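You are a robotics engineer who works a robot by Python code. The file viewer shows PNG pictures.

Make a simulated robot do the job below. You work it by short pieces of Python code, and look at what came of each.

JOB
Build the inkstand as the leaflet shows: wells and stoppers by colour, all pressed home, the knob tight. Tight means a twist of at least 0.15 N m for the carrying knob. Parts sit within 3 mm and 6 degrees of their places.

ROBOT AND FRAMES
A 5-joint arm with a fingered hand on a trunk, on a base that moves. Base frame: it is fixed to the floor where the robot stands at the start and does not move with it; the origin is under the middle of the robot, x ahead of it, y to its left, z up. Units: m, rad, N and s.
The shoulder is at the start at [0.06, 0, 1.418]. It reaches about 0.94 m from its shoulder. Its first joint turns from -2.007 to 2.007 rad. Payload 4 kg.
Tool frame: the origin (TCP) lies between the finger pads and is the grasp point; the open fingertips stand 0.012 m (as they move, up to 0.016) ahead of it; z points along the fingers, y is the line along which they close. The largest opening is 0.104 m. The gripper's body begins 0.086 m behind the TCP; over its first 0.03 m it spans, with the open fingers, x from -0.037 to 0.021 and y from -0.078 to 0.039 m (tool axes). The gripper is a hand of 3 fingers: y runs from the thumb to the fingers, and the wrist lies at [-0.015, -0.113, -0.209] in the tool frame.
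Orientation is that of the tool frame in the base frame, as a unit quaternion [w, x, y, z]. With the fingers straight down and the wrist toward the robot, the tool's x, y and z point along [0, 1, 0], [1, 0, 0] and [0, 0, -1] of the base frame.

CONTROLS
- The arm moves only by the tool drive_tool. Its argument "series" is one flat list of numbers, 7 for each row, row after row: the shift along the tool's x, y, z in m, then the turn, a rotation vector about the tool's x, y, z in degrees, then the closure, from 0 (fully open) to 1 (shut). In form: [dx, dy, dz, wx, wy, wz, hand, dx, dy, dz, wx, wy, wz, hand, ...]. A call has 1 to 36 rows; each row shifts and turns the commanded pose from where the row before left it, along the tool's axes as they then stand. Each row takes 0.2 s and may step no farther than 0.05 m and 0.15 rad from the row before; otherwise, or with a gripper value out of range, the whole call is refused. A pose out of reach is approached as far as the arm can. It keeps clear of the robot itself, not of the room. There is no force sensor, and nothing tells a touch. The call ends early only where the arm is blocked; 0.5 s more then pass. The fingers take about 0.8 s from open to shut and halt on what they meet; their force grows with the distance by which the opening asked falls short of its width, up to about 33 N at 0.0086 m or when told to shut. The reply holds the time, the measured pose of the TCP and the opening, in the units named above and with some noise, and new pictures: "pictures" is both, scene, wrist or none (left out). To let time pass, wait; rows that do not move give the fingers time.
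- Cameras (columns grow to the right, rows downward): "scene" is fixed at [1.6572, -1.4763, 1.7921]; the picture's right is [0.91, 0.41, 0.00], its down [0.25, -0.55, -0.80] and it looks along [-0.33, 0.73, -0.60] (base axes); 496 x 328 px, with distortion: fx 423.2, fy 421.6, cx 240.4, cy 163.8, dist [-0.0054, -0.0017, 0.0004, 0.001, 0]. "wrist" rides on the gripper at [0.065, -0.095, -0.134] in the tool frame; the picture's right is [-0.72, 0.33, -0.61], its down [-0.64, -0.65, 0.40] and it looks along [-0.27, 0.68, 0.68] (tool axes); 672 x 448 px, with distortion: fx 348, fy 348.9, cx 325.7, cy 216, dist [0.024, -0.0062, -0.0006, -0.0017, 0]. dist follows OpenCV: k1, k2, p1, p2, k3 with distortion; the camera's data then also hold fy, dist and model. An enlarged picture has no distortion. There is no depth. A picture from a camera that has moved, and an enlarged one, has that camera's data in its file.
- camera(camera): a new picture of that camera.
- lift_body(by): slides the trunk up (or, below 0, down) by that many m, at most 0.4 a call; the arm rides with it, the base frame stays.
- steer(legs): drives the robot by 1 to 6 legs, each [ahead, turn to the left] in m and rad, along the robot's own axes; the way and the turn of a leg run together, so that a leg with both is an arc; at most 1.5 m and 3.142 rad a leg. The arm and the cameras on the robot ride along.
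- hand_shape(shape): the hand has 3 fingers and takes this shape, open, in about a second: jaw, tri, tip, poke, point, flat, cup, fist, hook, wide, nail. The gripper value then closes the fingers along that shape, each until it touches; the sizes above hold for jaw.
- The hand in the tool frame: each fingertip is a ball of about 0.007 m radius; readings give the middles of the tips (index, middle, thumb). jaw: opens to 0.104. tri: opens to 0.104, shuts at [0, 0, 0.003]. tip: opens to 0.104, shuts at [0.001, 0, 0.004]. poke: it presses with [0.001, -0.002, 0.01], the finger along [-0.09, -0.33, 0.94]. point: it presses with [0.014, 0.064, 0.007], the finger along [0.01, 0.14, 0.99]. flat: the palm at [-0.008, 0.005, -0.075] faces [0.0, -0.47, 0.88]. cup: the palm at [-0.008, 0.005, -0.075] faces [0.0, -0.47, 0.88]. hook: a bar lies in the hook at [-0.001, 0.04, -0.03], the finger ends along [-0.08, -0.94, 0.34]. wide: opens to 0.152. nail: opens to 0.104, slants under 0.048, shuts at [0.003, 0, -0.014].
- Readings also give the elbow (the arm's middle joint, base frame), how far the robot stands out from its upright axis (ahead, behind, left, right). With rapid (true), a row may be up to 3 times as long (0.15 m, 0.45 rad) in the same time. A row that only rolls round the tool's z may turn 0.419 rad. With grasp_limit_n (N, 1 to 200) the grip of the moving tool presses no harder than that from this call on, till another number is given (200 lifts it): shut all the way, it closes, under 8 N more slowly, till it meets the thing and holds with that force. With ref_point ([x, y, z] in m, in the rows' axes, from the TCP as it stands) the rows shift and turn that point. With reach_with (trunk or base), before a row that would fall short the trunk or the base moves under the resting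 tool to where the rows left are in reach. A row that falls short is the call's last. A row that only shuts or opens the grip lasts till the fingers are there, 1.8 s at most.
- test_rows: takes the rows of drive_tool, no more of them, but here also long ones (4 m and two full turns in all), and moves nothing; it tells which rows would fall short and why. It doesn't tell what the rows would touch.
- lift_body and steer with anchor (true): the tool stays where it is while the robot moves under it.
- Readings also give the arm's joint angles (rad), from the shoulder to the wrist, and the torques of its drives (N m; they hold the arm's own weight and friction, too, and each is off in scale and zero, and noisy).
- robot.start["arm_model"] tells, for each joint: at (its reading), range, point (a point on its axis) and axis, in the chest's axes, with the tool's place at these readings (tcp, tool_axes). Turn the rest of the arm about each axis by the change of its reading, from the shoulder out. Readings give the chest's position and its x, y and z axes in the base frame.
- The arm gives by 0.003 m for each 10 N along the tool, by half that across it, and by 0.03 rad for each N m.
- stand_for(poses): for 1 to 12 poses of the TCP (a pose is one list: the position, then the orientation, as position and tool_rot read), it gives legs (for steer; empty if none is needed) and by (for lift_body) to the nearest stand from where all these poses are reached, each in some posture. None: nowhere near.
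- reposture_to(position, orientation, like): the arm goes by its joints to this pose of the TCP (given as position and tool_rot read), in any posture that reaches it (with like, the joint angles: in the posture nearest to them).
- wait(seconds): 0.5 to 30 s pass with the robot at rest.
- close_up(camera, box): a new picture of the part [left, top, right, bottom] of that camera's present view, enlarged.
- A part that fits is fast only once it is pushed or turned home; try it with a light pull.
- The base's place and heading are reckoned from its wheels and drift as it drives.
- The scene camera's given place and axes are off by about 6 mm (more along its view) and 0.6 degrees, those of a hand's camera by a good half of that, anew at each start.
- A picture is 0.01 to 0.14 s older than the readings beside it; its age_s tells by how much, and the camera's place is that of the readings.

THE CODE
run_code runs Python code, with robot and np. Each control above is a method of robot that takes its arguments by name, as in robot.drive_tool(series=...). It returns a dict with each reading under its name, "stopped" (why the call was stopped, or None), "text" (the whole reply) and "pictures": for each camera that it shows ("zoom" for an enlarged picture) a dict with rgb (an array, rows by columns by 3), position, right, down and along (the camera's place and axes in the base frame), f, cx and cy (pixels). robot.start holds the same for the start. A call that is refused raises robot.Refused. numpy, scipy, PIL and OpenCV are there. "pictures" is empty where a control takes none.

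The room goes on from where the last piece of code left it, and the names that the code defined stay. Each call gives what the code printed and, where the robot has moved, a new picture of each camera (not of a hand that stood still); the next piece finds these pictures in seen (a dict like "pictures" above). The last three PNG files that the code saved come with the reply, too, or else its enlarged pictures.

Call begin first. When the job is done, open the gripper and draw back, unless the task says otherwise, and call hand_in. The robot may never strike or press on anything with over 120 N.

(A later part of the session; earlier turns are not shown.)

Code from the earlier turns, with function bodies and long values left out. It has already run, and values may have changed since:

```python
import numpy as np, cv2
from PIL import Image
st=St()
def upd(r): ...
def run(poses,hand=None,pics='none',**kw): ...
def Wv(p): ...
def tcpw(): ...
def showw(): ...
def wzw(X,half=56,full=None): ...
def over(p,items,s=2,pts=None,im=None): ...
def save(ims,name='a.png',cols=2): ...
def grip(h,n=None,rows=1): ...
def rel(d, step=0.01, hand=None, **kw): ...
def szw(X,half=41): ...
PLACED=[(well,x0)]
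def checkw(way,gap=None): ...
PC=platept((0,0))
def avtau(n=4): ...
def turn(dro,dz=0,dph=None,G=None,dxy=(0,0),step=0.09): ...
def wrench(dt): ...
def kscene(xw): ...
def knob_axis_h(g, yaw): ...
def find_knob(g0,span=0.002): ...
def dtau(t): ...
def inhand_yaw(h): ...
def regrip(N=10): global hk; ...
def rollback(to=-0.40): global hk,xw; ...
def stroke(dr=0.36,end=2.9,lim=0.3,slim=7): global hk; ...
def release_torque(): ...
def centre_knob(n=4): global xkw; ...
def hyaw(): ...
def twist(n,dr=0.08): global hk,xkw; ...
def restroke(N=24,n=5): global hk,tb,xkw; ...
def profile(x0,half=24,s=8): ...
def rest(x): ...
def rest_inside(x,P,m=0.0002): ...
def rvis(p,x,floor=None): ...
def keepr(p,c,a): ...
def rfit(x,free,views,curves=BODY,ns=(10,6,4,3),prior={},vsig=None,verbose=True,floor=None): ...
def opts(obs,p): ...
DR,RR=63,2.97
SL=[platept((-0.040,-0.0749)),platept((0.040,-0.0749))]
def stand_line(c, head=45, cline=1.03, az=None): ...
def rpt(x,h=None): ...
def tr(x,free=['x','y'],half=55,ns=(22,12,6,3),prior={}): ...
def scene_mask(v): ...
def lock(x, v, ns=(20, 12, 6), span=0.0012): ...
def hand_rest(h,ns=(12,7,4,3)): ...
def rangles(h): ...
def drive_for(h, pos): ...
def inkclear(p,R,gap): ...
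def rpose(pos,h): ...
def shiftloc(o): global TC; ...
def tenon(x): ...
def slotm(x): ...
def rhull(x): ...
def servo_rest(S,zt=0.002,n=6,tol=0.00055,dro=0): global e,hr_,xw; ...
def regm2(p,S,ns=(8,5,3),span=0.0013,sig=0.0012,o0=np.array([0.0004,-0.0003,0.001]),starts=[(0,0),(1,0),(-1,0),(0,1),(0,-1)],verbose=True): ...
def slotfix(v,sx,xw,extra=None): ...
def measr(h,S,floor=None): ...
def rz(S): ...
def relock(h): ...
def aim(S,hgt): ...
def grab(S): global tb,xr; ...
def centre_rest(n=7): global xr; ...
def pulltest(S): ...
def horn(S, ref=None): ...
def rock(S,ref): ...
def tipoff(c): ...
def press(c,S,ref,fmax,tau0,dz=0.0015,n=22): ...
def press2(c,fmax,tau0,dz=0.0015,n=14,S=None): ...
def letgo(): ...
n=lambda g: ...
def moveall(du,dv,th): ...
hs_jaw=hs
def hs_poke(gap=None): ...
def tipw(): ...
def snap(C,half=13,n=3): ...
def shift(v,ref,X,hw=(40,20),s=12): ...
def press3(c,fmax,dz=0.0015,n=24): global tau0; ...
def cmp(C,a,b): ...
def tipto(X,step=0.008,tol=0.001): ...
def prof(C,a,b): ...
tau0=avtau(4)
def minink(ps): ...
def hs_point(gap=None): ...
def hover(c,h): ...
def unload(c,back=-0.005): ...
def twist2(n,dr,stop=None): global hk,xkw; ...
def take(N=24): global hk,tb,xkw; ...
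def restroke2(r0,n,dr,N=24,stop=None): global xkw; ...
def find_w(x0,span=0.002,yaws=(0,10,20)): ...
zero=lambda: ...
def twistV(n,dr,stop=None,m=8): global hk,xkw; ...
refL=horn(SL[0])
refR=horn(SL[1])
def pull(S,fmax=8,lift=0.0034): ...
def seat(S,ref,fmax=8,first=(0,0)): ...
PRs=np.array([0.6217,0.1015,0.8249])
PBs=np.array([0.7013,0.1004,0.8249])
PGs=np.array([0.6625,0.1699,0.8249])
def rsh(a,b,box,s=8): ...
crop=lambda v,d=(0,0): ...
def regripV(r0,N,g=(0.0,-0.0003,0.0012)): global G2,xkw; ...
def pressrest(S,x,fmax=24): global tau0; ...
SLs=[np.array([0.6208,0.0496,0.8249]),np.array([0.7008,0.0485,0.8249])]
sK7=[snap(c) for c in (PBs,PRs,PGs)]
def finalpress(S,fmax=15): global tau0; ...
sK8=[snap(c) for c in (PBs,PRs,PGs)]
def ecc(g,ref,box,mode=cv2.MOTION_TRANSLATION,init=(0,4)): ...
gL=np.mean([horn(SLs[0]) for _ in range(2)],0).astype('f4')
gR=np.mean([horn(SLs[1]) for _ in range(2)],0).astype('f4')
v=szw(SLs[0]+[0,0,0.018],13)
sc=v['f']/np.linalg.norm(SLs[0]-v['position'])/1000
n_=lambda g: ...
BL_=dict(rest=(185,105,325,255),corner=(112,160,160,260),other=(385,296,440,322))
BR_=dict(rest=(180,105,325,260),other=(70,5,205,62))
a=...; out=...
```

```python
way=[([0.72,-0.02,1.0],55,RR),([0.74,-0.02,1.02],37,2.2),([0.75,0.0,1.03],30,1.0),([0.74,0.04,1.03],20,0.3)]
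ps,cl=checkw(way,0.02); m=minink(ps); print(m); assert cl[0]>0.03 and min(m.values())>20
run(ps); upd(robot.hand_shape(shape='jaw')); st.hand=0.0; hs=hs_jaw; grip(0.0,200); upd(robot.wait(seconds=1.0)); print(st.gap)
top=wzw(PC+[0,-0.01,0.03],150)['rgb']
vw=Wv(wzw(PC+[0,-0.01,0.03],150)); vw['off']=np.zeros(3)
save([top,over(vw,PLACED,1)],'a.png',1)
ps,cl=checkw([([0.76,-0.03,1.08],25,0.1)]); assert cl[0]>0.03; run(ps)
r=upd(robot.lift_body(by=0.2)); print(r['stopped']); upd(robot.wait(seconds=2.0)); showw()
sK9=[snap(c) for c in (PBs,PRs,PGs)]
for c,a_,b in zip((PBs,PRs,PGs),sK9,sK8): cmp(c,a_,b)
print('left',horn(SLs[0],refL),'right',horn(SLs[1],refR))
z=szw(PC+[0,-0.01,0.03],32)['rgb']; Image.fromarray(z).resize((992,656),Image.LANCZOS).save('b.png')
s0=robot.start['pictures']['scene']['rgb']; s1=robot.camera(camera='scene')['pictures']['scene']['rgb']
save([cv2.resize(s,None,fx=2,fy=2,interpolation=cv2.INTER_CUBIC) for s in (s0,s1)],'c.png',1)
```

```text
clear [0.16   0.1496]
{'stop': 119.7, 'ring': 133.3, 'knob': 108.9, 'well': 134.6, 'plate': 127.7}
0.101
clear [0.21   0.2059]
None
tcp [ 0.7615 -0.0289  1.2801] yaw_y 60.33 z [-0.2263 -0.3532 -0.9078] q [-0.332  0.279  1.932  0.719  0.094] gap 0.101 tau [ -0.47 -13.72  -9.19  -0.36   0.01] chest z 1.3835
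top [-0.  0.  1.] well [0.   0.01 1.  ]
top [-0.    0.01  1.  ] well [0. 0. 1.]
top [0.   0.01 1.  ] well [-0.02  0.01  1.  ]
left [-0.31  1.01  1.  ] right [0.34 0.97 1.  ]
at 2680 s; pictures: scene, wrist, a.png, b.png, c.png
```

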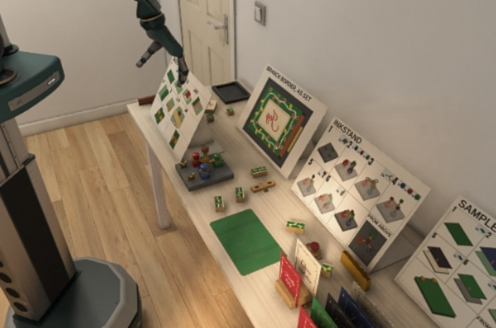

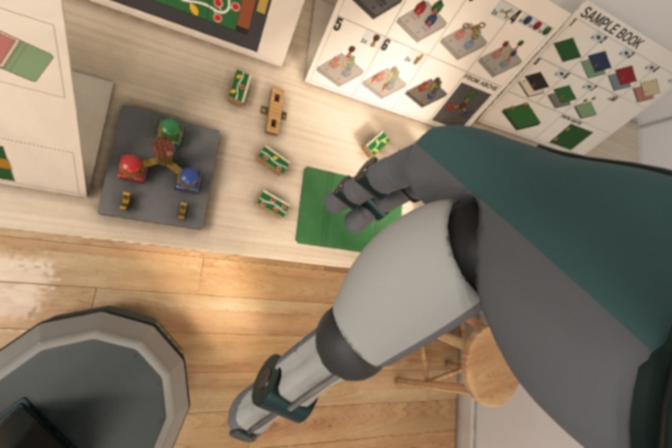

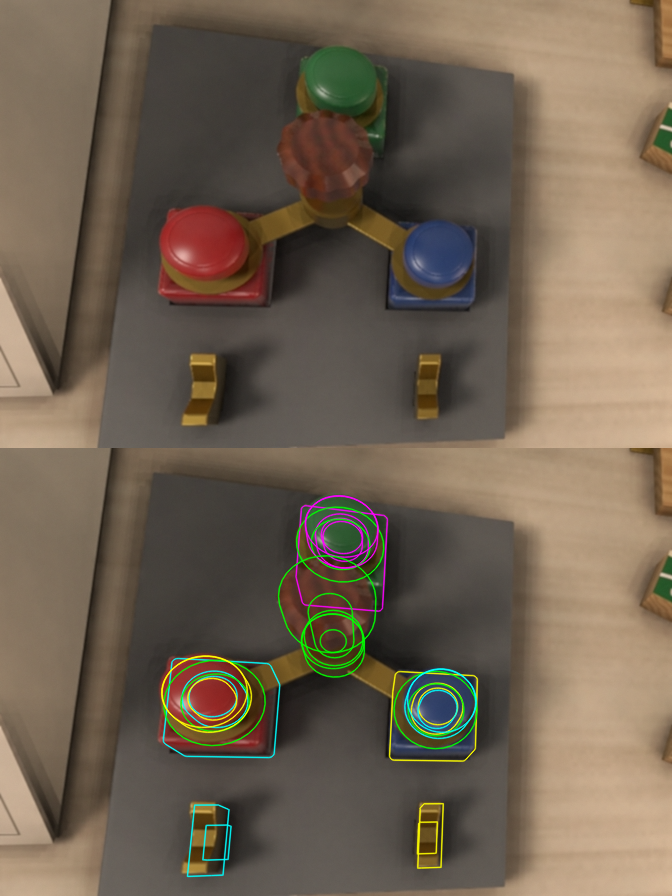

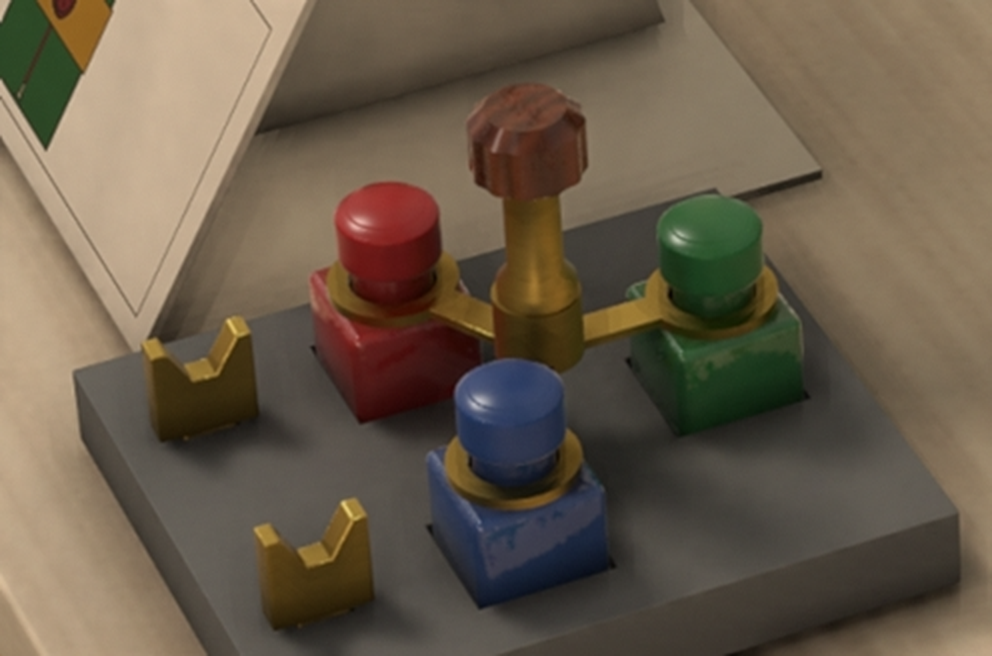

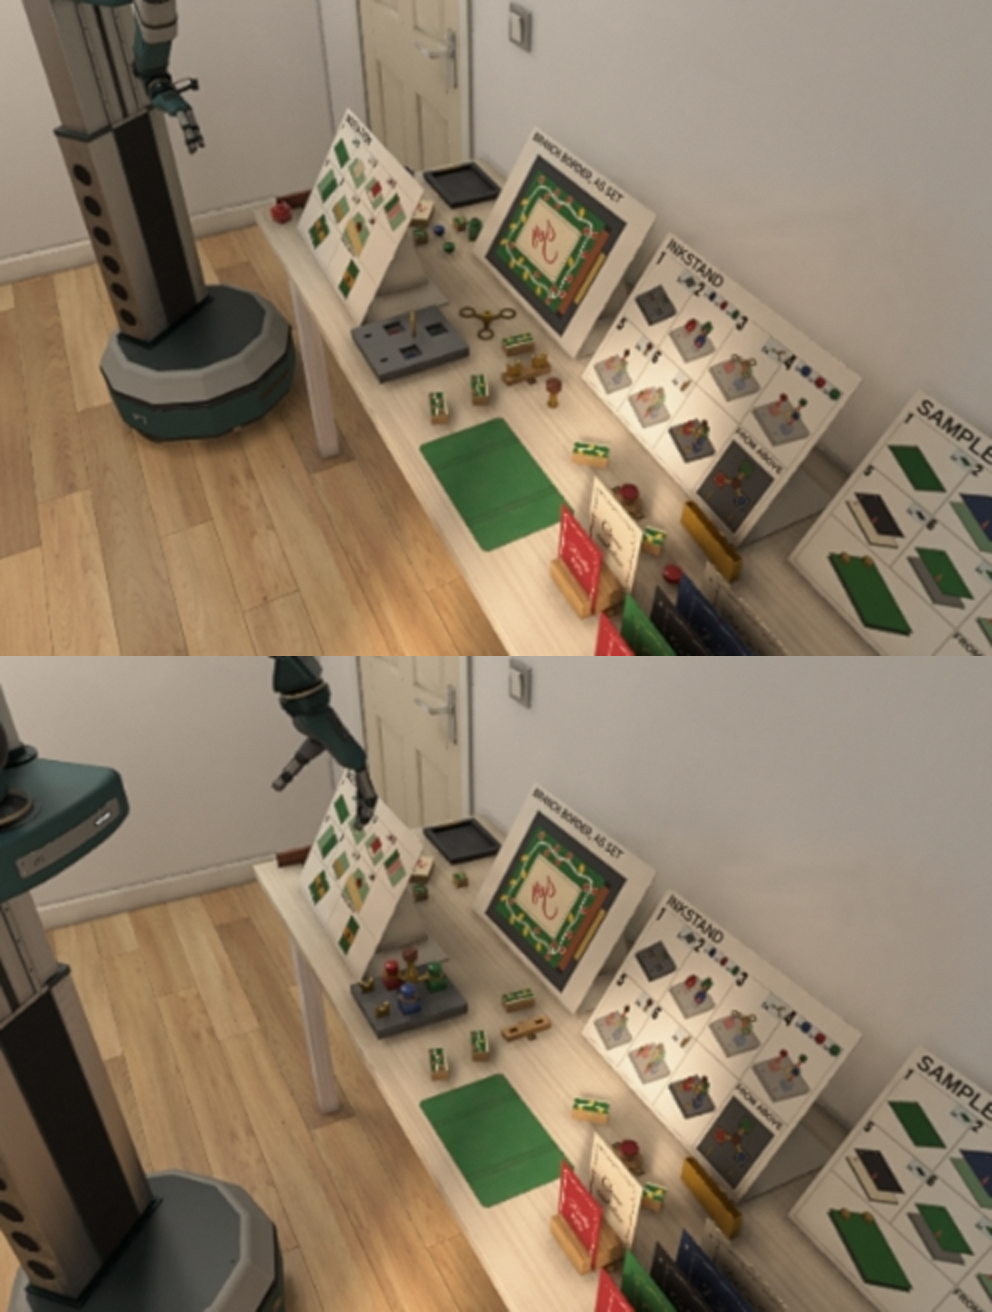

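Request:
hand_in()

```text
Handed in.
```

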